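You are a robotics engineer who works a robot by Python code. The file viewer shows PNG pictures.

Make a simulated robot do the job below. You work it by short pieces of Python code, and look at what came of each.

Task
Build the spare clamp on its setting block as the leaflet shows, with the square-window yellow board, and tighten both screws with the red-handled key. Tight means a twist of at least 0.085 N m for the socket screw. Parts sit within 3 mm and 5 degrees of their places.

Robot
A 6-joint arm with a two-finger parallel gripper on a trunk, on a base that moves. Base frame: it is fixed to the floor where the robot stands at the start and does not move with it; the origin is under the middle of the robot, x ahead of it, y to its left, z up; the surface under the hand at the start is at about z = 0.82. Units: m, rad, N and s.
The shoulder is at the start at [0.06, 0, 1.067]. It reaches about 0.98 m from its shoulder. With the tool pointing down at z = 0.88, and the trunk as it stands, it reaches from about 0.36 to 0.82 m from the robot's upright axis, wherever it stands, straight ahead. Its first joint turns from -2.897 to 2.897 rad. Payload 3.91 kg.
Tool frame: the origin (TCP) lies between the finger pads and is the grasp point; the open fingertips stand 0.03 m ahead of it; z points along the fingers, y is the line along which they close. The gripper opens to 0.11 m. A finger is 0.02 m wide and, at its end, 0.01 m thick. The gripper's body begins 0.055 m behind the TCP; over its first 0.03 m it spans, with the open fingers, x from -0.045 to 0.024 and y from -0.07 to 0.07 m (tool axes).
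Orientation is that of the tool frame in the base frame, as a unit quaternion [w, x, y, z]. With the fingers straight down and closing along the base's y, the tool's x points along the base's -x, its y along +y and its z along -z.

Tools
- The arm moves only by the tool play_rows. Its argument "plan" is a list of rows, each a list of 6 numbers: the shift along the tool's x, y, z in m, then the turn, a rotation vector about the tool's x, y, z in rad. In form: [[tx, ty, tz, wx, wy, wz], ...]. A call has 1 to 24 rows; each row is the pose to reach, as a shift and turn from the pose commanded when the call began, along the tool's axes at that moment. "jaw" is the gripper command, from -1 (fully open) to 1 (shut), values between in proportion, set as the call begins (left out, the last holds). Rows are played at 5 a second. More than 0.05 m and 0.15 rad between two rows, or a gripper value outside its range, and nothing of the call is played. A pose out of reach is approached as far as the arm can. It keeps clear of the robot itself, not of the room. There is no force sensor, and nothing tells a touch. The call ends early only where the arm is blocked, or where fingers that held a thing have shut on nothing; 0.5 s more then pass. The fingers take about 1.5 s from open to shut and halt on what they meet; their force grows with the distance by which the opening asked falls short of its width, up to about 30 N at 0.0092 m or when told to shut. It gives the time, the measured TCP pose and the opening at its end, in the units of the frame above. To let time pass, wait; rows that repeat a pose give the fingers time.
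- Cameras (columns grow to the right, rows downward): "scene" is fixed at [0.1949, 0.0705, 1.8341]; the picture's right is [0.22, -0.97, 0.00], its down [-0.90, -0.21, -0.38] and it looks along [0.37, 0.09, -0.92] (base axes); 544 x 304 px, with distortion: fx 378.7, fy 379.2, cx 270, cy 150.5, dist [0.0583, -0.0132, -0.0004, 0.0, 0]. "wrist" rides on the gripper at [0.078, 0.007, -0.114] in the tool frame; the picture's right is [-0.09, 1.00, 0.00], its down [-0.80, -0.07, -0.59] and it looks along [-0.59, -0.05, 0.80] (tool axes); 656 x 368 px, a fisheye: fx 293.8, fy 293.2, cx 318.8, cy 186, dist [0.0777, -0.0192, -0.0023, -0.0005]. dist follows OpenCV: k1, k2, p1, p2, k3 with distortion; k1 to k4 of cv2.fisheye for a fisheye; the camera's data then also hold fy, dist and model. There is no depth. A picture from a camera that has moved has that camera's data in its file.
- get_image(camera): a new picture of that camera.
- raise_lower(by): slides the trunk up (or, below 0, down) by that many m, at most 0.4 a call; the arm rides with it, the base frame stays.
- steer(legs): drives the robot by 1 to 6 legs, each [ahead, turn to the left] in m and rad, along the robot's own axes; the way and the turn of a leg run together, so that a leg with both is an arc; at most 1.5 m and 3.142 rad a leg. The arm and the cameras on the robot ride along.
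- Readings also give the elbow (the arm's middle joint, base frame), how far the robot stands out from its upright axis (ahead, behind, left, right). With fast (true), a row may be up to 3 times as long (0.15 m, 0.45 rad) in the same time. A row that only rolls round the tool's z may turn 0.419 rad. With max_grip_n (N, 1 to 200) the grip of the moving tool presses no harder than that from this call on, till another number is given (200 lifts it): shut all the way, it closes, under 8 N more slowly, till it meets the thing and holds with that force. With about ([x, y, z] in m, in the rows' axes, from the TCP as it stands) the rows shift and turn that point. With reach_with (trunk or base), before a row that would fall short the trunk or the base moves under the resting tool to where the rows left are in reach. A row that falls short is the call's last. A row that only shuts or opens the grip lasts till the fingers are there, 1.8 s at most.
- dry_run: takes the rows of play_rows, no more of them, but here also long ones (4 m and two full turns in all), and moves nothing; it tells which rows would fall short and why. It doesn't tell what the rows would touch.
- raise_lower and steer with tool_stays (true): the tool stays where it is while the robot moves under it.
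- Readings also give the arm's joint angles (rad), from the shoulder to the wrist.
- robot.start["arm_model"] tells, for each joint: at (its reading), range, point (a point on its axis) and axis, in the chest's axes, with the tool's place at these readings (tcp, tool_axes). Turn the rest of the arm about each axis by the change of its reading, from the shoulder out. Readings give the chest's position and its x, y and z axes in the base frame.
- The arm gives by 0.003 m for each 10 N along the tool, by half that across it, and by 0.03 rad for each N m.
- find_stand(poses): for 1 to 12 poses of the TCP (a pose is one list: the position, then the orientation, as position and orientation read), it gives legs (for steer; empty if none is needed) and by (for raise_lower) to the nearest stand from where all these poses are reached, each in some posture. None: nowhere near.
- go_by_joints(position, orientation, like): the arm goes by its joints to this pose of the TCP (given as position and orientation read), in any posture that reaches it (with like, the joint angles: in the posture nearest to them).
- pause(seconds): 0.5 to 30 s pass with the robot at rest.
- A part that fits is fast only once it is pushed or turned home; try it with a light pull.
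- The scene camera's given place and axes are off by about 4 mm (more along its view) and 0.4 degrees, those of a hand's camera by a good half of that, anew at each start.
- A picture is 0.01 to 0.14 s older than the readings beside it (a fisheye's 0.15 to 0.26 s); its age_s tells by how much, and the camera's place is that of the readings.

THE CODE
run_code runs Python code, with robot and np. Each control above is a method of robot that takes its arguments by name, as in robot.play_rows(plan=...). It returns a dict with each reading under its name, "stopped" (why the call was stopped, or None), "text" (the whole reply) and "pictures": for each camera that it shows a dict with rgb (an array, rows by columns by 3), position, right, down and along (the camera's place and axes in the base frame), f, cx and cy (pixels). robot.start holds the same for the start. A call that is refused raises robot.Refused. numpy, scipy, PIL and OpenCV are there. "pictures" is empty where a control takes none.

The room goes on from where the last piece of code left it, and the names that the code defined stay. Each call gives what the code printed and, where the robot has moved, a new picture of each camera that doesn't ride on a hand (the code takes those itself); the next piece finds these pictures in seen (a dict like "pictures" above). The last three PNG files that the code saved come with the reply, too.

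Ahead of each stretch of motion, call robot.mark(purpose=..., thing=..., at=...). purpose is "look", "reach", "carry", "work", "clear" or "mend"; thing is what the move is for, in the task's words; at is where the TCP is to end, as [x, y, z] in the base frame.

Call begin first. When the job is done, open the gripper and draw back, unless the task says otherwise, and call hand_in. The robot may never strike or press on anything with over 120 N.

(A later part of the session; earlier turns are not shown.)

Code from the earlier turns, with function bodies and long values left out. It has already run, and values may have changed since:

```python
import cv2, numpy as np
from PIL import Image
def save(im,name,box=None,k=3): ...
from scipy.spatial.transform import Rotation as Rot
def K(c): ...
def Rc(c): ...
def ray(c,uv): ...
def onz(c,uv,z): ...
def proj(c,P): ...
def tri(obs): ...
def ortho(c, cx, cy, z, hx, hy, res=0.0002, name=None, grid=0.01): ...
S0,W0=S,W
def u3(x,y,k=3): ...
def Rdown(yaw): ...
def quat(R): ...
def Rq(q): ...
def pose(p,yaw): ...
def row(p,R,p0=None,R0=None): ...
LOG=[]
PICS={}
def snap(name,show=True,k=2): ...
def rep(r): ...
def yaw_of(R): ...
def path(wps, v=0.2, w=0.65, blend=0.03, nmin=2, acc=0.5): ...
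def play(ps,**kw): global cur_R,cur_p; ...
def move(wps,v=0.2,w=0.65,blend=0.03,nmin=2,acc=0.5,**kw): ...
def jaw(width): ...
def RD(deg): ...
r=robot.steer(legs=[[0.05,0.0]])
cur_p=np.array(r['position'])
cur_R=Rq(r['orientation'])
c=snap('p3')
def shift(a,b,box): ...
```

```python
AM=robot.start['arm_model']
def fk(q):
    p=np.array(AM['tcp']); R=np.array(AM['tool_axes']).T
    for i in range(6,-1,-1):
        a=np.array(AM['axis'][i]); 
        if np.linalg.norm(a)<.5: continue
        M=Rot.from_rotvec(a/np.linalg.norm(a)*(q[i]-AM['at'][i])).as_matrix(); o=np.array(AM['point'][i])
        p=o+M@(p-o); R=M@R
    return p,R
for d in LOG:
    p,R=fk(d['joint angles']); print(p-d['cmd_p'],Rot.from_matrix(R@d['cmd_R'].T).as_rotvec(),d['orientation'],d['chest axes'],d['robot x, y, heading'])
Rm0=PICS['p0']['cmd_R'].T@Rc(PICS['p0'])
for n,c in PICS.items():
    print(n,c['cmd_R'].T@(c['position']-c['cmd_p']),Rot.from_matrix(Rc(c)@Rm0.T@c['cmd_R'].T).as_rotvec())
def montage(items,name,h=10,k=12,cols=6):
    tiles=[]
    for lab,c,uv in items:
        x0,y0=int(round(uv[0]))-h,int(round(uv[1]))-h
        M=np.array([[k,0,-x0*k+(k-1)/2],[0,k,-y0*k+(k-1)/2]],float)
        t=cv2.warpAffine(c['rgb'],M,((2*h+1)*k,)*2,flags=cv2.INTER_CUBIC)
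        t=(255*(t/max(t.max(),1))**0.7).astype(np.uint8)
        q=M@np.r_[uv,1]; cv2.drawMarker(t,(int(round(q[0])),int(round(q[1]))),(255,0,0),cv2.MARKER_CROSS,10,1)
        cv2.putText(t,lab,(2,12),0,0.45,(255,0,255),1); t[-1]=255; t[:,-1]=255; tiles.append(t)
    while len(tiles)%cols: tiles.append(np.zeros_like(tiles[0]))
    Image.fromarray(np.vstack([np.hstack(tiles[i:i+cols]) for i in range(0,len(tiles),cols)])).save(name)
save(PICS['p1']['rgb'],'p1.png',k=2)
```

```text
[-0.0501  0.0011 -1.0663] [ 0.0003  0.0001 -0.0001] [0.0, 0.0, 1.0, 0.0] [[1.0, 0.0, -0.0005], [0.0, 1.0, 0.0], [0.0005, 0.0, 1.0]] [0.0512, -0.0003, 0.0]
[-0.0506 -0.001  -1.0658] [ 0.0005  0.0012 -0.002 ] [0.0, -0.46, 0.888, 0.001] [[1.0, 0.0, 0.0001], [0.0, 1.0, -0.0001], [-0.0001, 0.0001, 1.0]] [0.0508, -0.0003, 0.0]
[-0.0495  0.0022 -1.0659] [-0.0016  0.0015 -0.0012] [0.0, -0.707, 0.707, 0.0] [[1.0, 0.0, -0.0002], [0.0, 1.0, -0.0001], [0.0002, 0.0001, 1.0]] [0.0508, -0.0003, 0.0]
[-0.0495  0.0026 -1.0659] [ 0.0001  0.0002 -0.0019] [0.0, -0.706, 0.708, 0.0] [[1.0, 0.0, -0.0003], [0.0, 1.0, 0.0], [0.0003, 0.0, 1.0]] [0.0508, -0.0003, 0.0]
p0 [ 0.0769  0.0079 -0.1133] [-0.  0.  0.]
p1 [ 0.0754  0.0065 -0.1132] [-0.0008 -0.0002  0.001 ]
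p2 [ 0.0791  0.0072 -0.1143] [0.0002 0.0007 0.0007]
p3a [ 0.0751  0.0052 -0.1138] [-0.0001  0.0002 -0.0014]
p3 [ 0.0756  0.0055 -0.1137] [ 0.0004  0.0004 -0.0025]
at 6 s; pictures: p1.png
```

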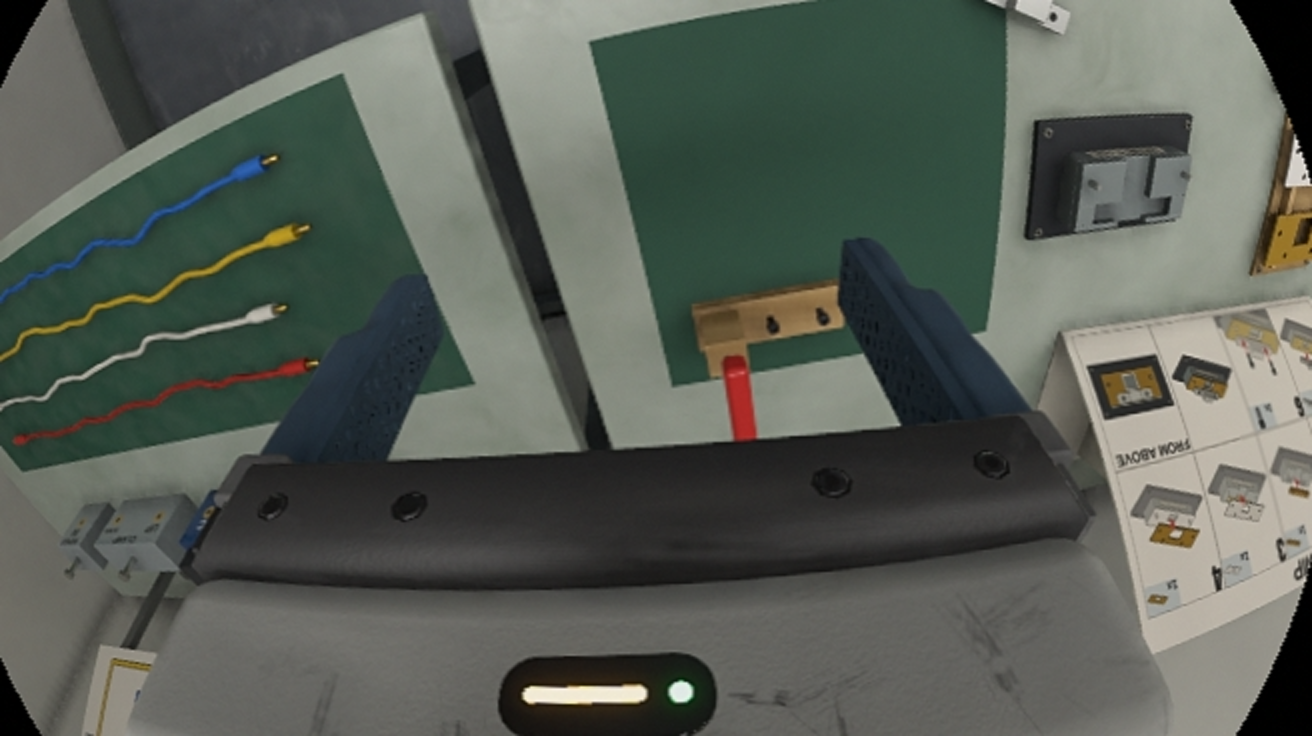

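```python
PICS['S']=S0
def u2(x,y): return np.array(u3(x,y,2))
def corner(c,uv,h=3):
    g=cv2.cvtColor(c['rgb'],cv2.COLOR_RGB2GRAY).astype(np.float32)
    return cv2.cornerSubPix(g,np.array(uv,np.float32).reshape(1,1,2),(h,h),(-1,-1),(3,50,1e-3)).ravel().astype(float)
OBS={}
def add(n,**kw):
    for k,v in kw.items(): OBS.setdefault(n,{})[k]=np.array(u3(*v) if k=='S' else u2(*v))
add('matA',S=(1309,781),p0=(598,115),p1=(590,42))
add('matB',p0=(675,429),p1=(672,386),p2=(438,68))
add('matC',S=(982,443),p1=(987,331),p3=(985,411))
for n in ('matA','matB','matC'):
    for k in OBS[n]: OBS[n][k]=corner(PICS[k],OBS[n][k],4)
add('sad1',S=(988,747),p0=(985,59),p2=(1083,62))
add('sad2',S=(929,717),p0=(1045,84),p1=(1053,16),p2=(1092,141))
add('bs1',S=(937,620),p0=(1036,193),p1=(1048,132),p2=(1003,218),p3=(1216,407))
add('bs2',S=(767,604),p0=(1175,178),p1=(1188,124),p2=(1077,346))
add('bs3',S=(944,531),p0=(1025,285),p1=(1038,232),p2=(909,295),p3=(1122,433))
add('scr1',p0=(818,371),p1=(823,319),p2=(675,143),p3=(1175,119))
add('scr2',p0=(771,380),p1=(773,328),p2=(620,95),p3=(1183,18))
add('st1',S=(1160,303),p3=(591,147)); add('st2',S=(1104,293),p3=(610,286))
add('rack1',S=(1130,490),p0=(838,375),p2=(675,184),p3=(1113,156))
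add('rack2',S=(1130,530),p0=(836,338),p2=(723,136),p3=(1178,152))
montage([(n+' '+k,PICS[k],uv) for n in OBS for k,uv in OBS[n].items()],'m.png',h=7,k=12,cols=9)
```

```text
at 6 s; pictures: m.png
```

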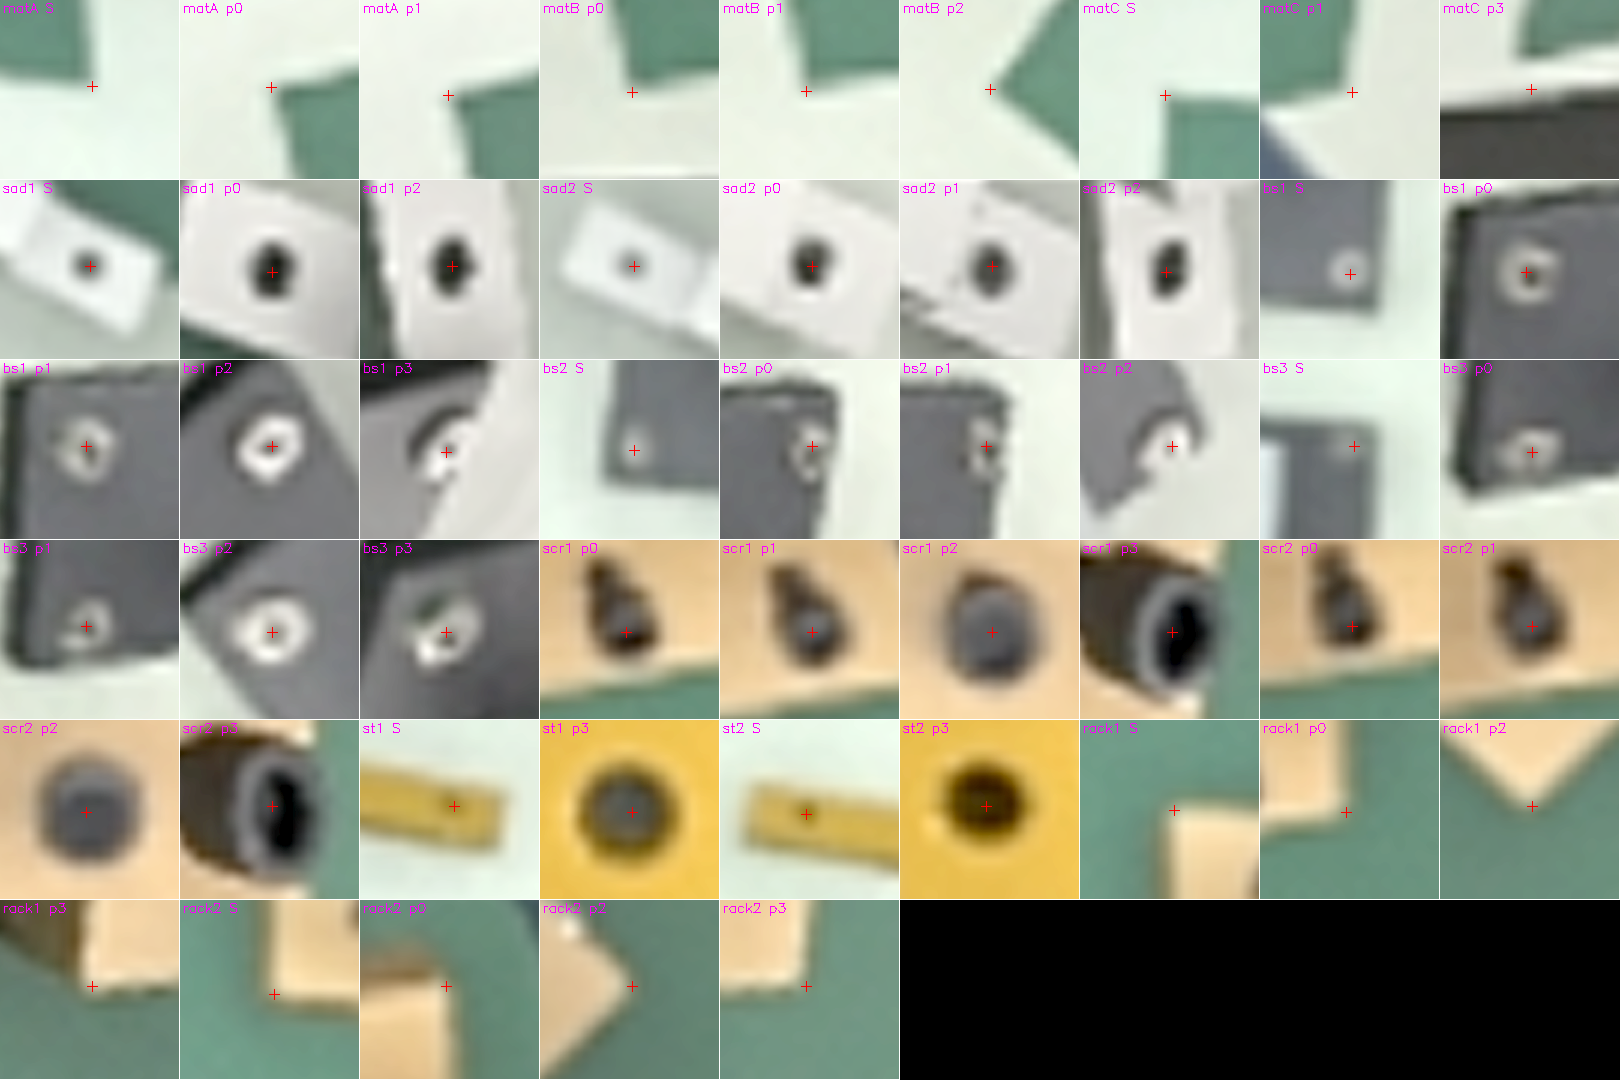

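```python
from scipy.optimize import least_squares
for n,k,d in [('matA','S',(0,-3)),('matA','p0',(4,2)),('matA','p1',(3,1)),('matB','p0',(1,-4)),('matB','p1',(1,-5)),('matB','p2',(4,0)),('matC','S',(0,2)),('matC','p1',(-5,-3)),('matC','p3',(-14,-27)),('bs1','S',(-1,-4)),('bs1','p0',(4,0)),('bs3','S',(-6,-4)),('scr1','p3',(5,2)),('scr2','p3',(6,8)),('st1','p3',(-3,1)),('scr2','p2',(4,0)),('scr1','p2',(1,3))]:
    OBS[n][k]=OBS[n][k]+np.array(d)/12
TM0=np.array([0.0778,0.0068,-0.1137]); RM0=Rm0.copy()
U,_,Vt=np.linalg.svd(RM0); RM0=U@Vt
def tool_of(c):
    U,_,Vt=np.linalg.svd(Rc(c)); R=U@Vt@RM0.T
    return np.array(c['position'])-R@TM0,R
def mk(c,p,R):
    d=dict(c); d['position']=p; d['right'],d['down'],d['along']=R.T; return d
MC=np.zeros(6); DP={}
def cam(k,mc=None,dp=None):
    c=PICS[k]; mc=MC if mc is None else mc; dp=DP.get(k,np.zeros(6)) if dp is None else dp
    if c['model']!='fisheye': return mk(c,c['position']+dp[:3],Rot.from_rotvec(dp[3:]).as_matrix()@Rc(c))
    p,R=tool_of(c); p=p+dp[:3]; R=Rot.from_rotvec(dp[3:]).as_matrix()@R
    return mk(c,p+R@(TM0+mc[:3]),R@Rot.from_rotvec(mc[3:]).as_matrix()@RM0)
def tcam(k,mc=None):
    mc=MC if mc is None else mc
    return mk(PICS[k],TM0+mc[:3],Rot.from_rotvec(mc[3:]).as_matrix()@RM0)
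PT={}
def BA(extra=None,verbose=True):
    global MC
    names=[n for n in OBS if len(OBS[n])>1]; ks=sorted({k for n in names for k in OBS[n]})
    X0=np.array([tri([(cam(k),uv) for k,uv in OBS[n].items()])[0] for n in names])
    idx={k:[i for i,n in enumerate(names) if k in OBS[n]] for k in ks}; uvs={k:np.array([OBS[names[i]][k] for i in idx[k]]) for k in ks}
    def f(x):
        mc=x[:6]; dps=x[6:6+6*len(ks)].reshape(-1,6); X=x[6+6*len(ks):].reshape(-1,3)
        r=[mc/np.r_[[.0025]*3,[.004]*3]]
        for k,dp in zip(ks,dps):
            r.append(dp/(np.r_[.004,.004,.007,[.007]*3] if k=='S' else np.r_[.0007,.0007,.0004,[.001]*3]))
            r.append(((proj(cam(k,mc,dp),X[idx[k]])-uvs[k])/0.25).ravel())
        if extra: r.append(extra(mc,dict(zip(names,X))))
        return np.concatenate(r)
    s=least_squares(f,np.r_[MC,np.concatenate([DP.get(k,np.zeros(6)) for k in ks]),X0.ravel()],loss='soft_l1',x_scale=1e-3,f_scale=1.5)
    sd=np.sqrt(np.diag(np.linalg.inv(s.jac.T@s.jac))); x=s.x; MC=x[:6].copy()
    print('mount',MC*1000,'sd',sd[:6]*1000,'cost',s.cost,len(s.fun)-len(x))
    for i,k in enumerate(ks):
        DP[k]=x[6+6*i:12+6*i].copy()
        if verbose: print(k,np.round(DP[k]*1000,1))
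    o=6+6*len(ks)
    for i,n in enumerate(names):
        PT[n]=x[o+3*i:o+3*i+3].copy()
        if verbose: print(n,PT[n],np.round(sd[o+3*i:o+3*i+3]*1000,1),'maxres',round(max(np.abs(proj(cam(k),PT[n])[0]-uv).max() for k,uv in OBS[n].items()),2))
BA(lambda mc,X:np.array([X['matA'][2]-X['matB'][2],X['matA'][2]-X['matC'][2],X['bs1'][2]-X['bs2'][2],X['bs1'][2]-X['bs3'][2],X['st1'][2]-X['st2'][2],X['rack1'][2]-X['rack2'][2]])/0.0002)
def zoom(c,box,k,name,marks=(),gam=0.7):
    M=np.array([[k,0,-box[0]*k+(k-1)/2],[0,k,-box[1]*k+(k-1)/2]],float)
    t=cv2.warpAffine(c['rgb'],M,((box[2]-box[0])*k,(box[3]-box[1])*k),flags=cv2.INTER_CUBIC); t=(255*(t/255.)**gam).astype(np.uint8)
    for uv in marks:
        q=M@np.r_[uv,1]; cv2.drawMarker(t,(int(round(q[0])),int(round(q[1]))),(255,0,0),cv2.MARKER_CROSS,8,1)
    for x in range(-(-box[0]//10)*10,box[2],10):
        q=int(round(k*(x-box[0])+(k-1)/2)); cv2.line(t,(q,0),(q,8),(255,0,255),1); cv2.putText(t,str(x),(q-12,20),0,0.4,(255,0,255),1)
    for y in range(-(-box[1]//10)*10,box[3],10):
        q=int(round(k*(y-box[1])+(k-1)/2)); cv2.line(t,(0,q),(8,q),(255,0,255),1); cv2.putText(t,str(y),(10,q+4),0,0.4,(255,0,255),1)
    Image.fromarray(t).save(name)
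fp=lambda w:[(x,s*w/2,z) for s in (-1,1) for x in (-.01,.01) for z in (0.03,0.02,0.01,0)]
zoom(PICS['p3'],(220,100,430,240),7,'f.png',proj(tcam('p3'),fp(0.0501)))
zoom(PICS['p0'],(160,100,490,240),5,'g.png',proj(tcam('p0'),fp(0.11)))
```

```text
mount [-2.8902  1.1157  0.4577 -0.662  -4.1885  0.7221] sd [1.3864 1.3529 2.4227 2.2041 2.1471 3.1081] cost 29.917989586999774 64
S [-1.8  2.1  3.8  7.2 -6.4  1.4]
p0 [ 0.9 -1.1 -0.1 -0.5 -0.4  0.2]
p1 [-0.8  0.8  0.3  0.4  0.1  0.6]
p2 [ 0.2  0.3 -0.2  0.1  0.3 -4.9]
p3 [-0.2 -0.2 -0.  -0.  -0.2  0.7]
matA [ 0.4075 -0.3069  0.8242] [1.4 1.3 2.8] maxres 0.41
matB [ 0.6933 -0.2704  0.8242] [1.4 1.3 2.8] maxres 0.19
matC [0.6563 0.0162 0.8242] [1.  1.  2.8] maxres 0.25
sad1 [ 0.3726 -0.0369  0.8322] [1.  1.  2.8] maxres 0.13
sad2 [0.3864 0.0174 0.8319] [1.  1.  2.9] maxres 0.23
bs1 [0.4722 0.0262 0.8345] [0.9 0.9 2.8] maxres 0.39
bs2 [0.4519 0.1782 0.8346] [1.  1.2 2.8] maxres 0.29
bs3 [0.5555 0.0366 0.8345] [0.8 0.8 2.8] maxres 0.44
scr1 [ 0.6173 -0.1498  0.8512] [1.  1.  2.7] maxres 0.21
scr2 [ 0.6225 -0.1892  0.8514] [1.1 1.1 2.7] maxres 0.19
st1 [ 0.8443 -0.133   0.8328] [1.4 1.4 3.1] maxres 0.05
st2 [ 0.8438 -0.0769  0.8328] [1.4 1.4 3.1] maxres 0.06
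rack1 [ 0.6344 -0.1275  0.8368] [1.  1.  2.7] maxres 0.5
rack2 [ 0.5951 -0.1326  0.8368] [1.  1.  2.7] maxres 0.27
at 6 s; pictures: f.png, g.png
```

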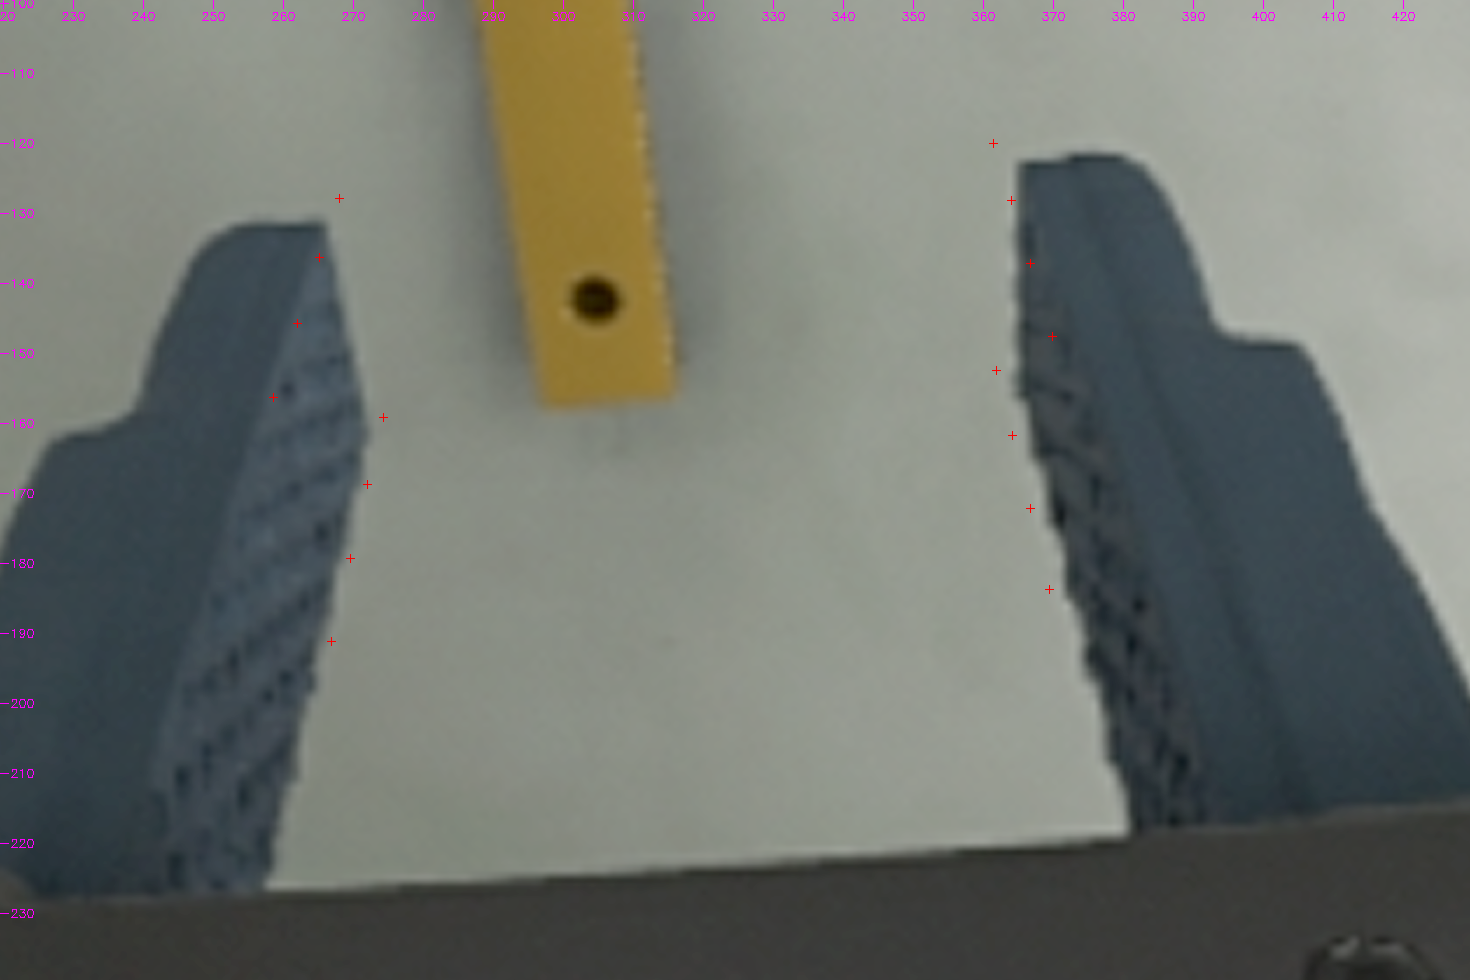

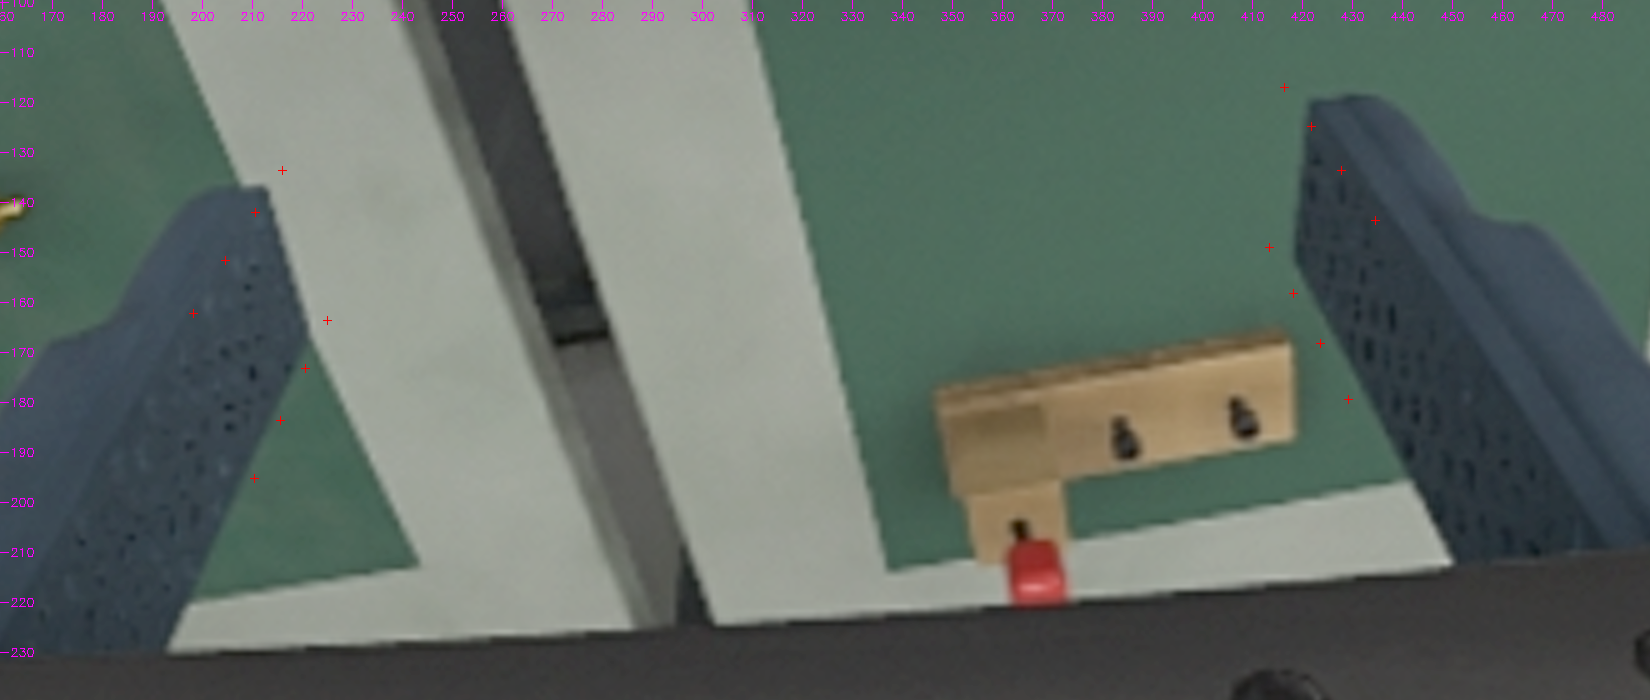

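```python
FO=[(0.0501,-1,1,(266.0,131.6)),(0.0501,1,1,(365.0,122.6)),(0.0501,-1,-1,(272.0,161.4)),(0.0501,1,-1,(364.7,154.3)),(0.11,-1,1,(212.8,137.0)),(0.11,1,1,(421.4,119.6)),(0.11,-1,-1,(222.2,166.2)),(0.11,1,-1,(418.4,151.4))]
FP=np.array([0.0005,0.0095,0.029])
def fres(mc,fpar):
    P=np.array([(sx*fpar[1],sy*(w/2+fpar[0]),fpar[2]) for w,sy,sx,uv in FO])
    sg=np.array([(0.3,0.3 if sx>0 else 0.9) for w,sy,sx,uv in FO])
    return np.r_[((proj(tcam('p3',mc),P)-np.array([o[3] for o in FO]))/sg).ravel(),(fpar-[0.0003,0.01,0.0295])/[0.001,0.0005,0.001]]
def fingers(mc):
    global FPAR
    x=FP.copy()
    for it in range(2):
        r=fres(mc,x); J=np.stack([(fres(mc,x+1e-6*e)-r)/1e-6 for e in np.eye(3)],1); x=x-np.linalg.lstsq(J,r,rcond=None)[0]
    FPAR=x; return fres(mc,x)
def ex(mc,X): return np.r_[np.array([X['matA'][2]-X['matB'][2],X['matA'][2]-X['matC'][2],X['bs1'][2]-X['bs2'][2],X['bs1'][2]-X['bs3'][2],X['st1'][2]-X['st2'][2],X['rack1'][2]-X['rack2'][2]])/0.0002,fingers(mc)]
BA(ex); print(fingers(MC),FPAR)
ortho(cam('p3'),0.844,-0.105,PT['st1'][2],0.03,0.06,0.0001,'o.png')
ortho(cam('p2'),0.505,0.105,0.86,0.06,0.09,0.00015,'o2.png')
zoom(PICS['p3'],(530,180,630,310),8,'z.png')
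```

```text
mount [-3.6307  0.5609  4.0447 -1.3972 -3.9632  1.1154] sd [0.4544 0.3396 1.1849 1.8912 2.0186 1.5452] cost 37.01731333949699 83
S [-1.1  2.   0.7  7.7 -6.3  1. ]
p0 [ 0.8 -0.6 -0.1 -0.4 -0.4  0.4]
p1 [-0.9  1.4  0.3  0.4  0.2  0.7]
p2 [ 0.2  0.2 -0.2  0.1  0.3 -4.9]
p3 [-0.1 -0.7 -0.  -0.  -0.2  0.9]
matA [ 0.408  -0.3066  0.8207] [0.8 0.7 1.6] maxres 0.41
matB [ 0.6938 -0.2701  0.8207] [0.8 0.7 1.6] maxres 0.17
matC [0.6569 0.0164 0.8207] [0.7 0.8 1.6] maxres 0.24
sad1 [ 0.3732 -0.0366  0.8288] [0.8 0.8 1.6] maxres 0.11
sad2 [0.3871 0.0177 0.8285] [0.8 0.9 1.6] maxres 0.23
bs1 [0.4728 0.0265 0.8311] [0.7 0.8 1.6] maxres 0.38
bs2 [0.4526 0.1786 0.8312] [0.9 1.1 1.6] maxres 0.28
bs3 [0.5562 0.0368 0.8311] [0.7 0.8 1.6] maxres 0.45
scr1 [ 0.6179 -0.1495  0.8477] [0.6 0.6 1.4] maxres 0.24
scr2 [ 0.623  -0.189   0.8479] [0.7 0.6 1.4] maxres 0.2
st1 [ 0.8449 -0.1328  0.8293] [0.7 0.8 2. ] maxres 0.04
st2 [ 0.8444 -0.0768  0.8293] [0.8 1.  2. ] maxres 0.04
rack1 [ 0.635  -0.1272  0.8333] [0.6 0.6 1.4] maxres 0.48
rack2 [ 0.5957 -0.1323  0.8333] [0.7 0.6 1.4] maxres 0.26
[-0.086  -1.5703  0.2184  0.8904  0.9749  0.5347  1.9223  0.371   0.0035  0.0929 -0.7825  0.5319 -0.8981  0.2398 -1.2397 -0.2543  0.5265 -0.8118
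 -0.4842] [0.0008 0.0096 0.029 ]
at 6 s; pictures: o.png, o2.png, z.png
```

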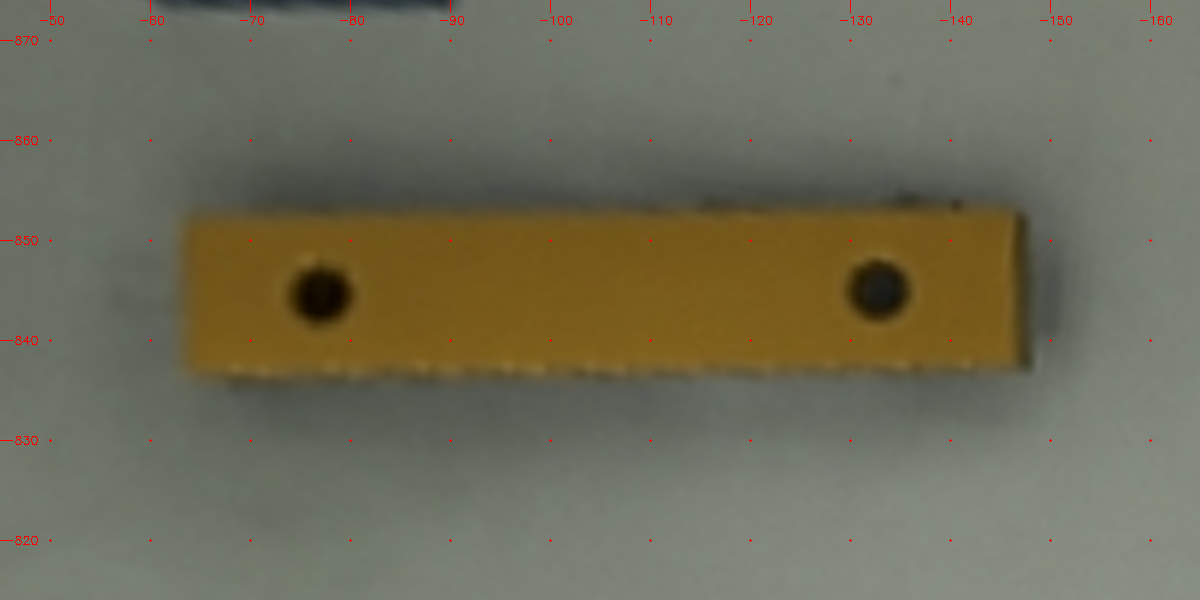

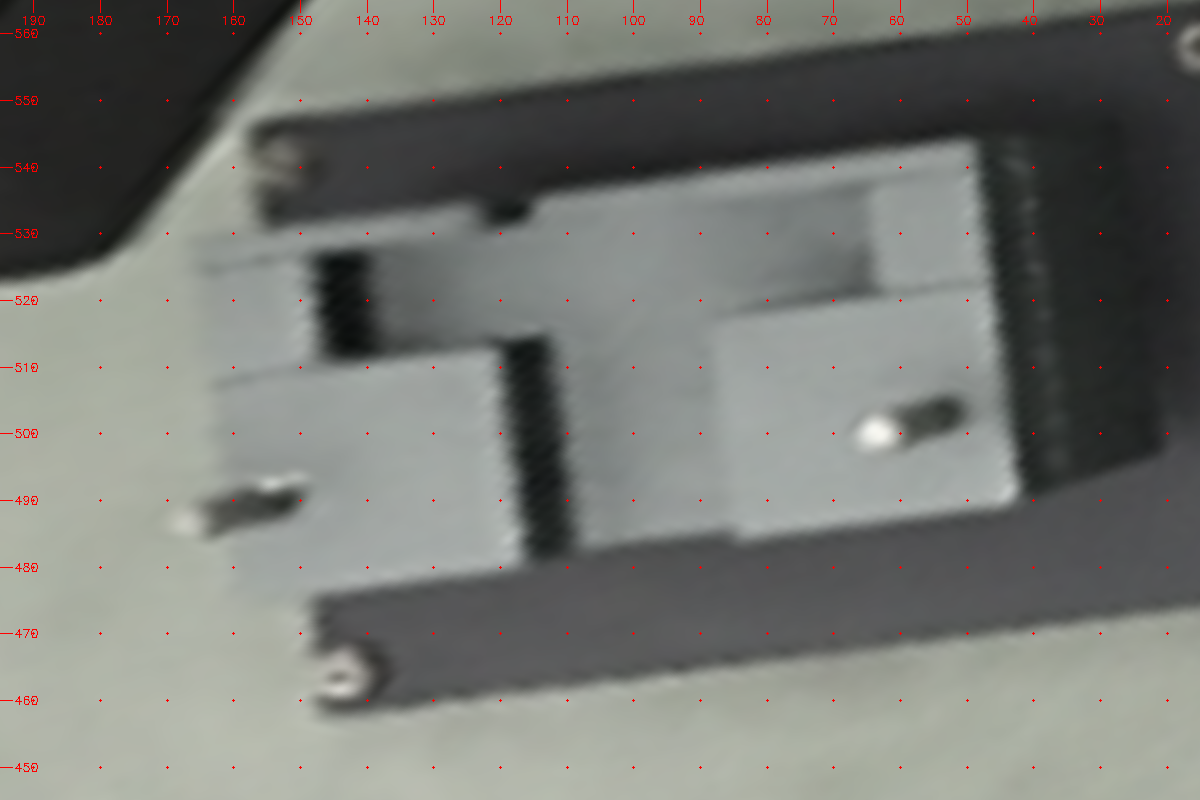

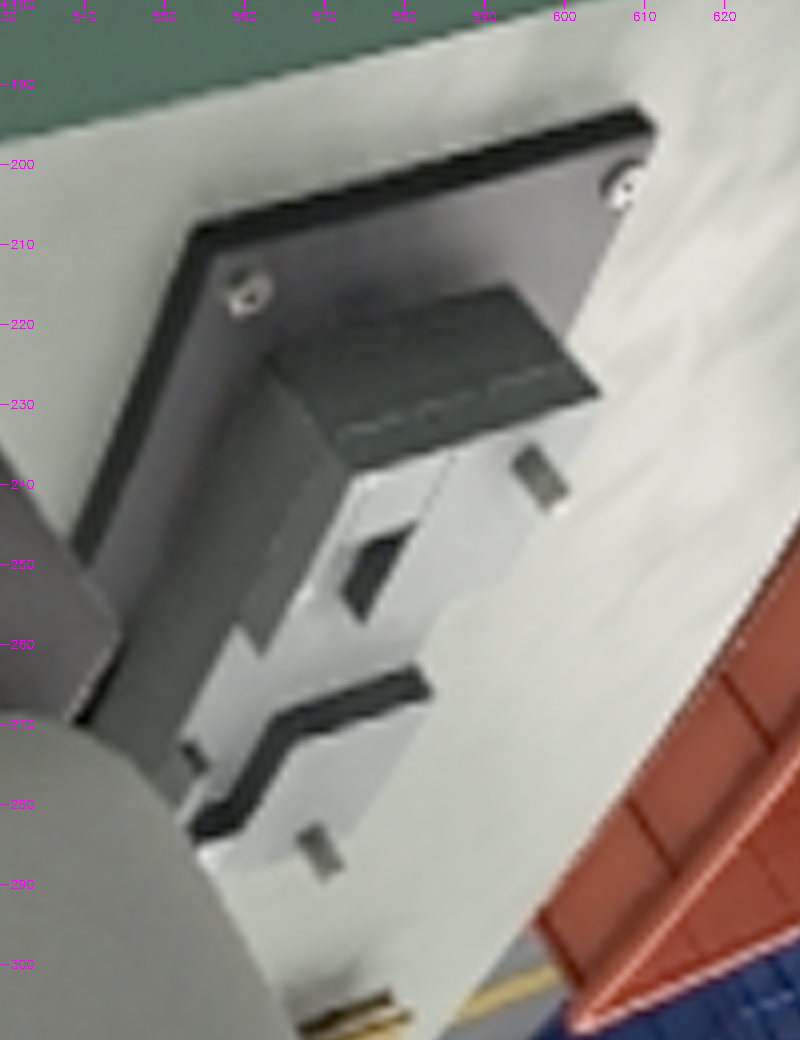

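```python
def actual(k):
    p,R=tool_of(PICS[k]); dp=DP.get(k,np.zeros(6)); return p+dp[:3],Rot.from_rotvec(dp[3:]).as_matrix()@R
def look(name,show=True):
    rep(robot.pause(seconds=0.5)); c=snap(name,show); p,R=actual(name)
    pf,Rf=fk(LOG[-1]['joint angles'])
    print(name,'cam-tool minus cmd',(p-cur_p)*1000,Rot.from_matrix(R@cur_R.T).as_rotvec()*1000,'fk',(pf-cur_p)*1000,Rot.from_matrix(Rf@cur_R.T).as_rotvec()*1000); return c
def blob(c,P,rad,sign=-1,it=3,res=0.0001):
    # centre of a round spot on the plane z=P[2] (c may be a tool-frame camera)
    P=np.array(P,float)
    for i in range(it):
        h=rad*1.7; im=ortho(c,P[0],P[1],P[2],h,h,res).astype(float).mean(2)
        n=im.shape[0]; X,Y=np.meshgrid(h-np.arange(n)*res,h-np.arange(im.shape[1])*res,indexing='ij'); r=np.hypot(X,Y)
        bg=np.median(im[(r>rad*1.35)&(r<h)]); fg=np.percentile(im[r<rad*0.7],70 if sign<0 else 30)
        wgt=np.clip(((im-bg)/(fg-bg)-0.3)/0.4,0,1)*(r<rad*1.5)
        P[0]+=(wgt*X).sum()/wgt.sum(); P[1]+=(wgt*Y).sum()/wgt.sum()
    return P,2*np.sqrt(wgt.sum()/np.pi)*res
robot.mark(purpose='reach',thing='brass nut strip',at=[0.8446,-0.1048,0.8525])
move([((0.844,-0.106,0.885),RD(90.5)),((0.844,-0.106,0.8528),RD(90.5))],v=0.08,jaw=jaw(0.036))
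look('p4')
for n in ('st1','st2'): print(blob(cam('p4'),PT[n],0.003))
```

```text
t 8.3 stop None pos [0.8456, -0.1049, 0.8524] cmd [ 0.844  -0.106   0.8528] roterr [ 0.0014  0.0014 -0.0017] w 0.0361 j [0.141, 1.213, 0.0, 0.768, -0.002, 1.162, -1.719] chest [0.051, -0.0001, 1.0665]
t 8.8 stop None pos [0.8454, -0.1048, 0.8528] cmd [ 0.844  -0.106   0.8528] roterr [ 0.0014  0.0014 -0.0017] w 0.0361 j [0.141, 1.213, 0.0, 0.77, -0.002, 1.162, -1.719] chest [0.0508, -0.0001, 1.0665]
p4 cam-tool minus cmd [1.4367 1.0155 0.2836] [-1.1259  4.8555 -2.1633] fk [  -50.1506     1.4035 -1066.4396] [-1.2739  3.4592 -0.7929]
(array([ 0.8451, -0.1319,  0.8293]), np.float64(0.006118948018493789))
(array([ 0.8446, -0.0764,  0.8293]), np.float64(0.005797803483859883))
at 9 s; pictures: scene, p4.png
```

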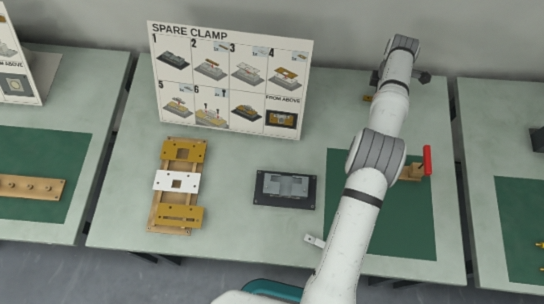

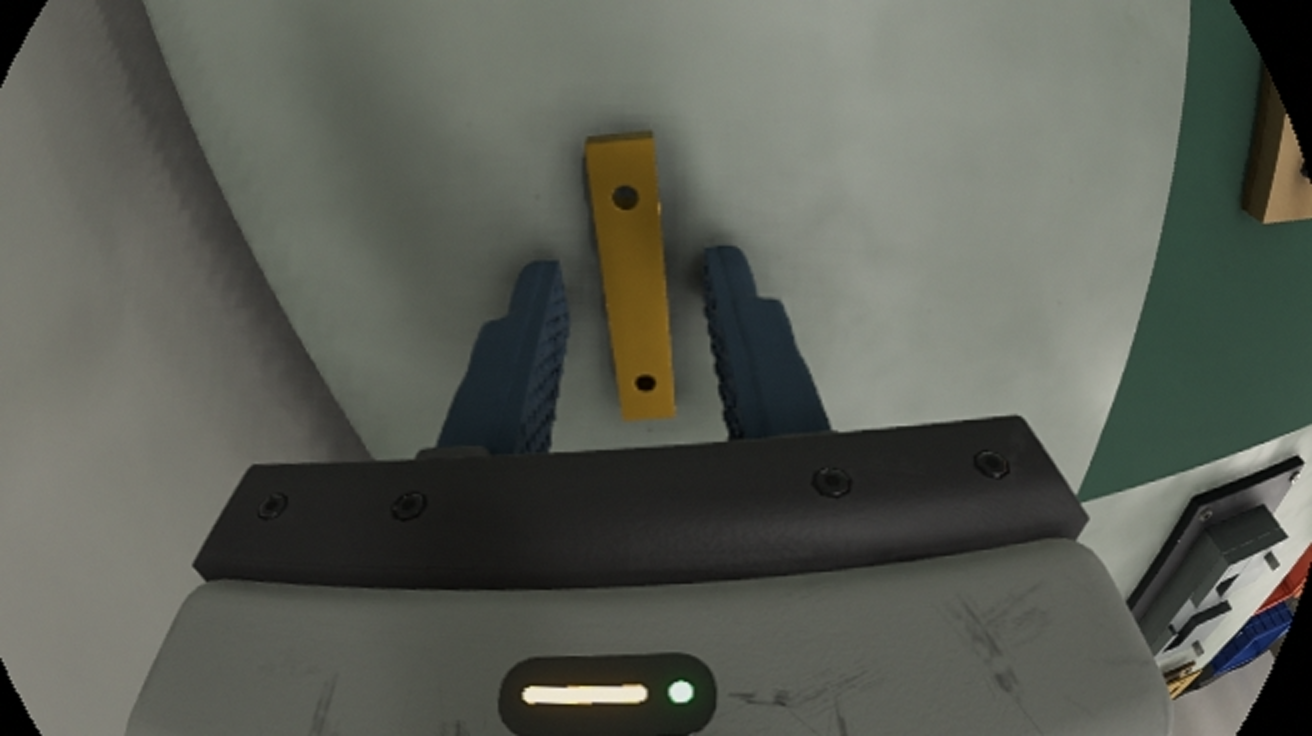

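```python
play([(cur_p+[0,0.0004,-0.001],cur_R)]*2,jaw=jaw(0.024))
play([(cur_p,cur_R)],jaw=1,max_grip_n=20)
robot.mark(purpose='carry',thing='brass nut strip',at=[0.525,0.107,0.885])
move([(cur_p+[0,0,0.03],cur_R),((0.80,-0.08,0.95),RD(92))],v=0.15)
c=snap('p5')
```

```text
t 9.3 stop None pos [0.8444, -0.1052, 0.8514] cmd [ 0.844  -0.1056  0.8518] roterr [ 0.0014  0.0014 -0.0017] w 0.0237 j [0.141, 1.21, 0.0, 0.778, -0.002, 1.155, -1.719] chest [0.0507, -0.0, 1.0666]
t 10.0 stop None pos [0.8449, -0.1052, 0.8512] cmd [ 0.844  -0.1056  0.8518] roterr [-0.      0.0028 -0.0017] w 0.0155 j [0.141, 1.213, 0.0, 0.773, -0.002, 1.159, -1.717] chest [0.0507, -0.0, 1.0666]
t 11.8 stop None pos [0.8007, -0.0784, 0.9496] cmd [ 0.8  -0.08  0.95] roterr [-0.0028 -0.     -0.0038] w 0.0154 j [0.113, 0.925, 0.0, 1.08, -0.002, 1.134, -1.716] chest [0.0507, 0.0001, 1.0665]
at 12 s; pictures: scene, p5.png
```

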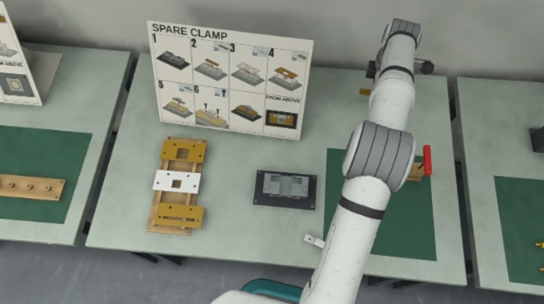

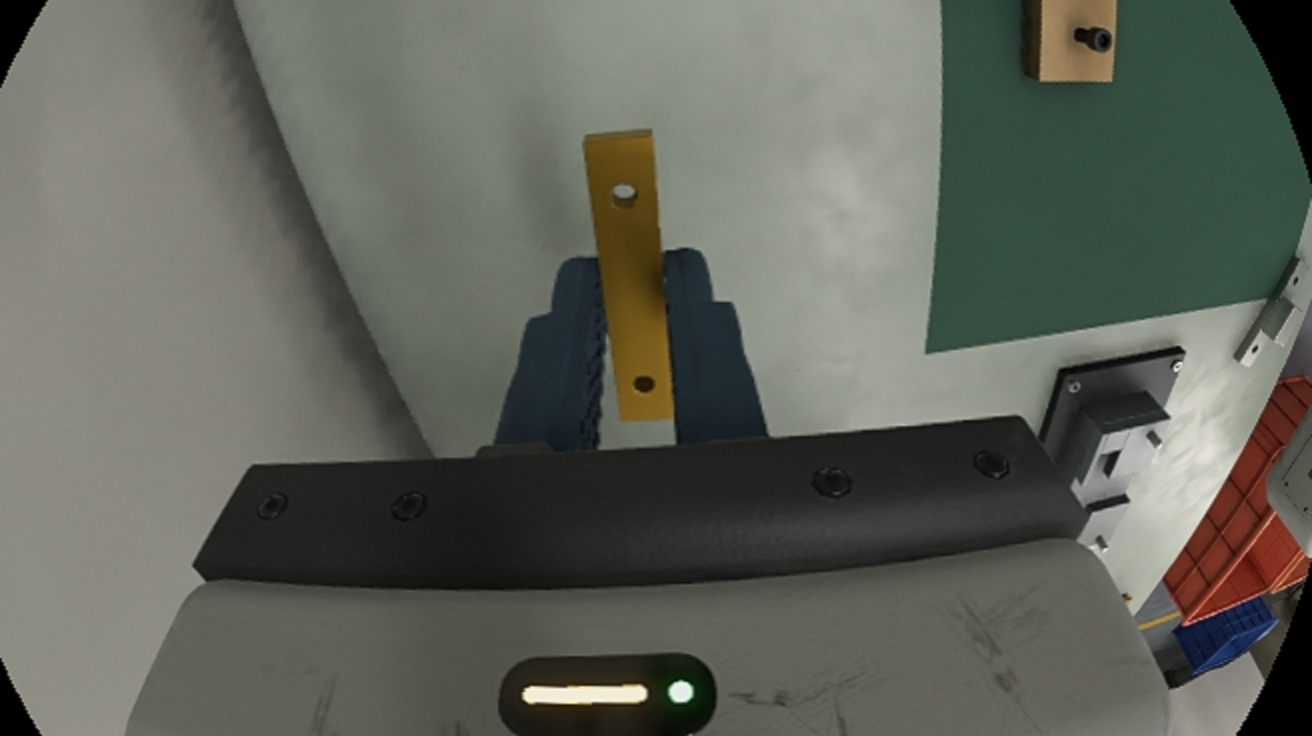

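```python
r=robot.steer(legs=[[-0.05,0.0]]); print(r['text'])
cur_p=cur_p+[-0.05,0,0]; rep(r)
move([((0.545,0.075,0.945),RD(97.5))])
look('p6')
ortho(cam('p6'),0.505,0.105,0.86,0.06,0.09,0.00015,'o2.png')
```

```text
clock: 13.1
position: [0.751, -0.08, 0.9503]
orientation: [0.001, 0.718, -0.696, 0.001]
gripper_width: 0.0154
joint angles: [0.113, 0.927, 0.0, 1.079, -0.002, 1.134, -1.716]
elbow: [0.3977, -0.0395, 1.2772]
trunk travel left (down, up): [-0.492, 0.118]
robot x, y, heading: [-0.0014, -0.0021, 0.004]
stands out: [0.807, 0.26, 0.263, 0.263]
chest position: [0.0006, -0.0007, 1.0681]
chest axes: [[1.0, 0.0, -0.0006], [0.0, 1.0, 0.0], [0.0006, 0.0, 1.0]]
t 13.1 stop None pos [0.751, -0.08, 0.9503] cmd [ 0.75 -0.08  0.95] roterr [-0.0028 -0.     -0.0038] w 0.0154 j [0.113, 0.927, 0.0, 1.079, -0.002, 1.134, -1.716] chest [0.0006, -0.0007, 1.0681]
t 15.4 stop None pos [0.5466, 0.0761, 0.9448] cmd [0.545 0.075 0.945] roterr [ 0.0028  0.0002 -0.0049] w 0.0154 j [-0.155, 0.483, 0.0, 1.943, 0.002, 0.716, -1.543] chest [0.0007, -0.0006, 1.0681]
t 15.9 stop None pos [0.5466, 0.076, 0.9447] cmd [0.545 0.075 0.945] roterr [ 0.0028  0.0002 -0.0049] w 0.0154 j [-0.155, 0.483, 0.0, 1.943, 0.002, 0.716, -1.543] chest [0.0006, -0.0006, 1.0681]
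p6 cam-tool minus cmd [ 1.4389  0.6435 -1.4914] [ 2.7273 -1.4589 -3.6618] fk [   -0.569      0.9762 -1067.5836] [ 1.2999  0.456  -5.3379]
at 16 s; pictures: scene, p6.png, o2.png
```

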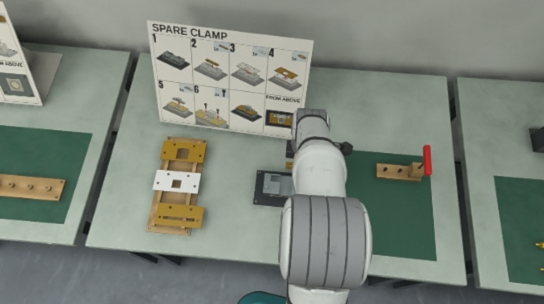

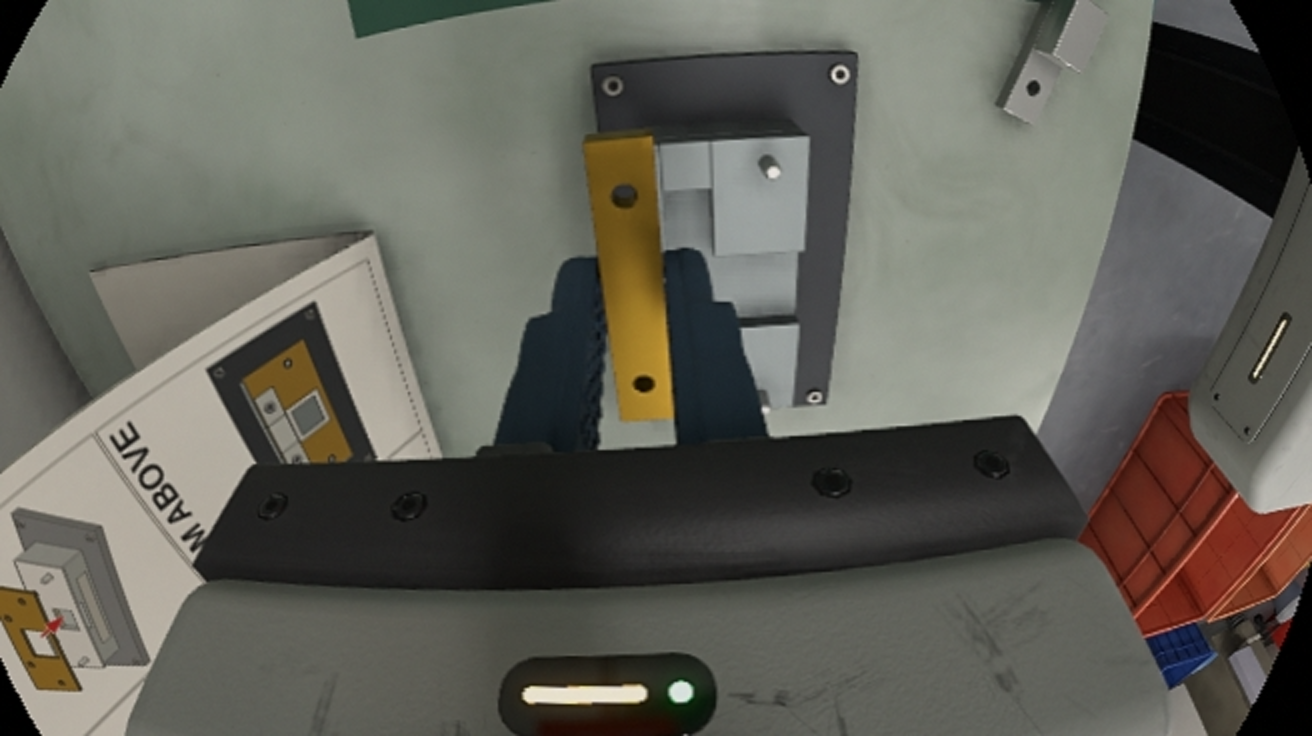

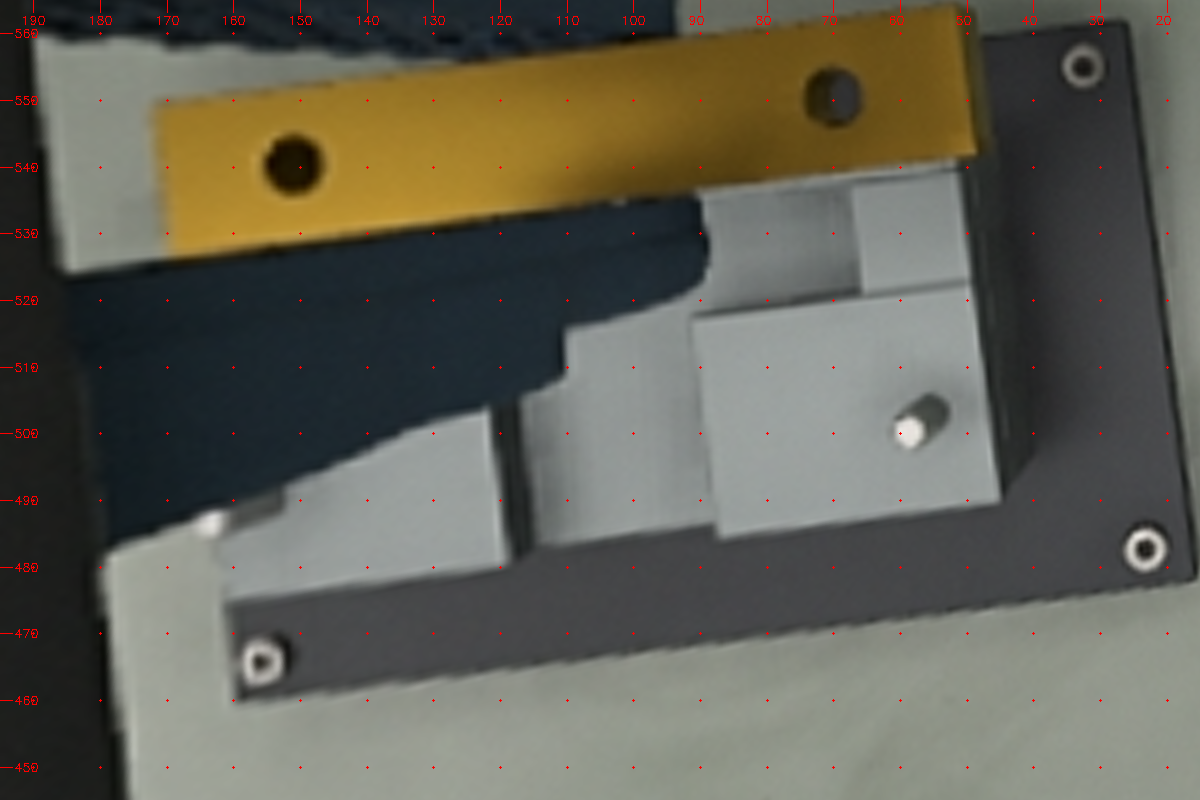

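```python
c=cam('p6')
def o2w(px,py,cx,cy,z,hx,hy,res): return np.array([cx+hx-py*res,cy+hy-px*res,z])
def fromo(k,px,py): return proj(cam(k),o2w(px,py,0.505,0.105,0.86,0.06,0.09,0.00015))[0]
OBS['bs1']['p6']=fromo('p6',1145,549); OBS['bs3']['p6']=fromo('p6',1083,66); OBS['bs2']['p6']=fromo('p6',261,662); OBS['sad2']['p6']=u2(1033,88); OBS['matC']['p6']=u2(357,38)
OBS['cA']={'p6':fromo('p6',1001,501),'p2':fromo('p2',1019,503),'p3':np.array([530+603/8-.44,180+394/8-.44])}
OBS['cB']={'p6':fromo('p6',512,563),'p2':fromo('p2',528,564),'p3':np.array([530+435/8-.44,180+694/8-.44])}
OBS['pin1']={'p6':fromo('p6',909,432),'p2':fromo('p2',876,433)}
OBS['pin2']={'p6':fromo('p6',208,523),'p2':fromo('p2',185,523)}
OBS['cC']={'p6':fromo('p6',862,293),'p2':fromo('p2',877,293)}
add('bs1',p4=(1296,476)); add('bs3',p4=(1205,516)); add('rack1',p4=(1264,223))
for n in ('st1','st2'): OBS[n]['p4']=proj(cam('p4'),blob(cam('p4'),PT[n],0.003)[0])[0]; OBS[n]['p3']=proj(cam('p3'),blob(cam('p3'),PT[n],0.003)[0])[0]
def ex2(mc,X): return np.r_[ex(mc,X),np.array([X['cA'][2]-X['cB'][2],X['cA'][2]-X['cC'][2],X['pin1'][2]-X['pin2'][2]])/0.0002]
BA(ex2)
montage([(n+' '+k,PICS[k],uv) for n in ('bs1','bs3','rack1','cA','cB','cC','pin1','pin2','matC','sad2') for k,uv in OBS[n].items() if k in('p2','p3','p4','p6')],'m.png',h=7,k=12,cols=9)
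zoom(PICS['p6'],(280,50,420,220),8,'z.png')
save(PICS['p6']['rgb'][::-1,::-1].transpose(1,0,2)[:,::-1].copy(),'l.png',(100,420,368,656),5)
```

```text
mount [-3.6728  0.6203  3.9911 -0.9417 -3.4803  0.9266] sd [0.4086 0.2516 1.1697 1.3251 1.5353 1.3224] cost 47.97951264968117 115
S [-0.4  1.5  1.   8.3 -5.4  1.3]
p0 [ 0.9 -0.4 -0.  -0.2 -0.4  0.1]
p1 [-0.8  1.6  0.4  0.6  0.2  0.5]
p2 [ 0.2  0.4 -0.2  0.3  0.4 -5.4]
p3 [-0.1 -0.4 -0.   0.  -0.2  1.5]
p4 [-0.1 -0.5 -0.2 -0.2 -0.5 -0.1]
p6 [-0.  -0.1  0.2 -0.  -0.1  0.3]
matA [ 0.408  -0.3065  0.8204] [0.7 0.6 1.3] maxres 0.39
matB [ 0.6939 -0.2701  0.8204] [0.7 0.6 1.3] maxres 0.22
matC [0.6567 0.0168 0.8204] [0.5 0.6 1.3] maxres 0.3
sad1 [ 0.3732 -0.0364  0.8287] [0.6 0.7 1.4] maxres 0.11
sad2 [0.387  0.0179 0.8286] [0.6 0.6 1.3] maxres 0.37
bs1 [0.4727 0.0264 0.831 ] [0.5 0.5 1.3] maxres 0.47
bs2 [0.4529 0.1791 0.8309] [0.6 0.7 1.3] maxres 0.38
bs3 [0.5562 0.0372 0.8309] [0.5 0.5 1.3] maxres 0.61
scr1 [ 0.6179 -0.1494  0.8476] [0.5 0.5 1.3] maxres 0.22
scr2 [ 0.623  -0.1889  0.8478] [0.5 0.5 1.3] maxres 0.19
st1 [ 0.845  -0.1323  0.8288] [0.5 0.6 1.6] maxres 0.12
st2 [ 0.8445 -0.0765  0.8288] [0.5 0.8 1.6] maxres 0.08
rack1 [ 0.635  -0.1271  0.8332] [0.5 0.5 1.3] maxres 0.5
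rack2 [ 0.5957 -0.1322  0.8332] [0.5 0.5 1.3] maxres 0.31
cA [0.4886 0.0457 0.8559] [0.5 0.6 1.4] maxres 0.11
cB [0.4791 0.1206 0.8559] [0.6 0.7 1.4] maxres 0.17
pin1 [0.5022 0.0561 0.8681] [0.5 0.6 1.5] maxres 0.01
pin2 [0.4891 0.1569 0.8681] [0.6 1.  1.5] maxres 0.03
cC [0.5205 0.067  0.856 ] [0.5 0.6 1.4] maxres 0.13
at 16 s; pictures: m.png, z.png, l.png
```

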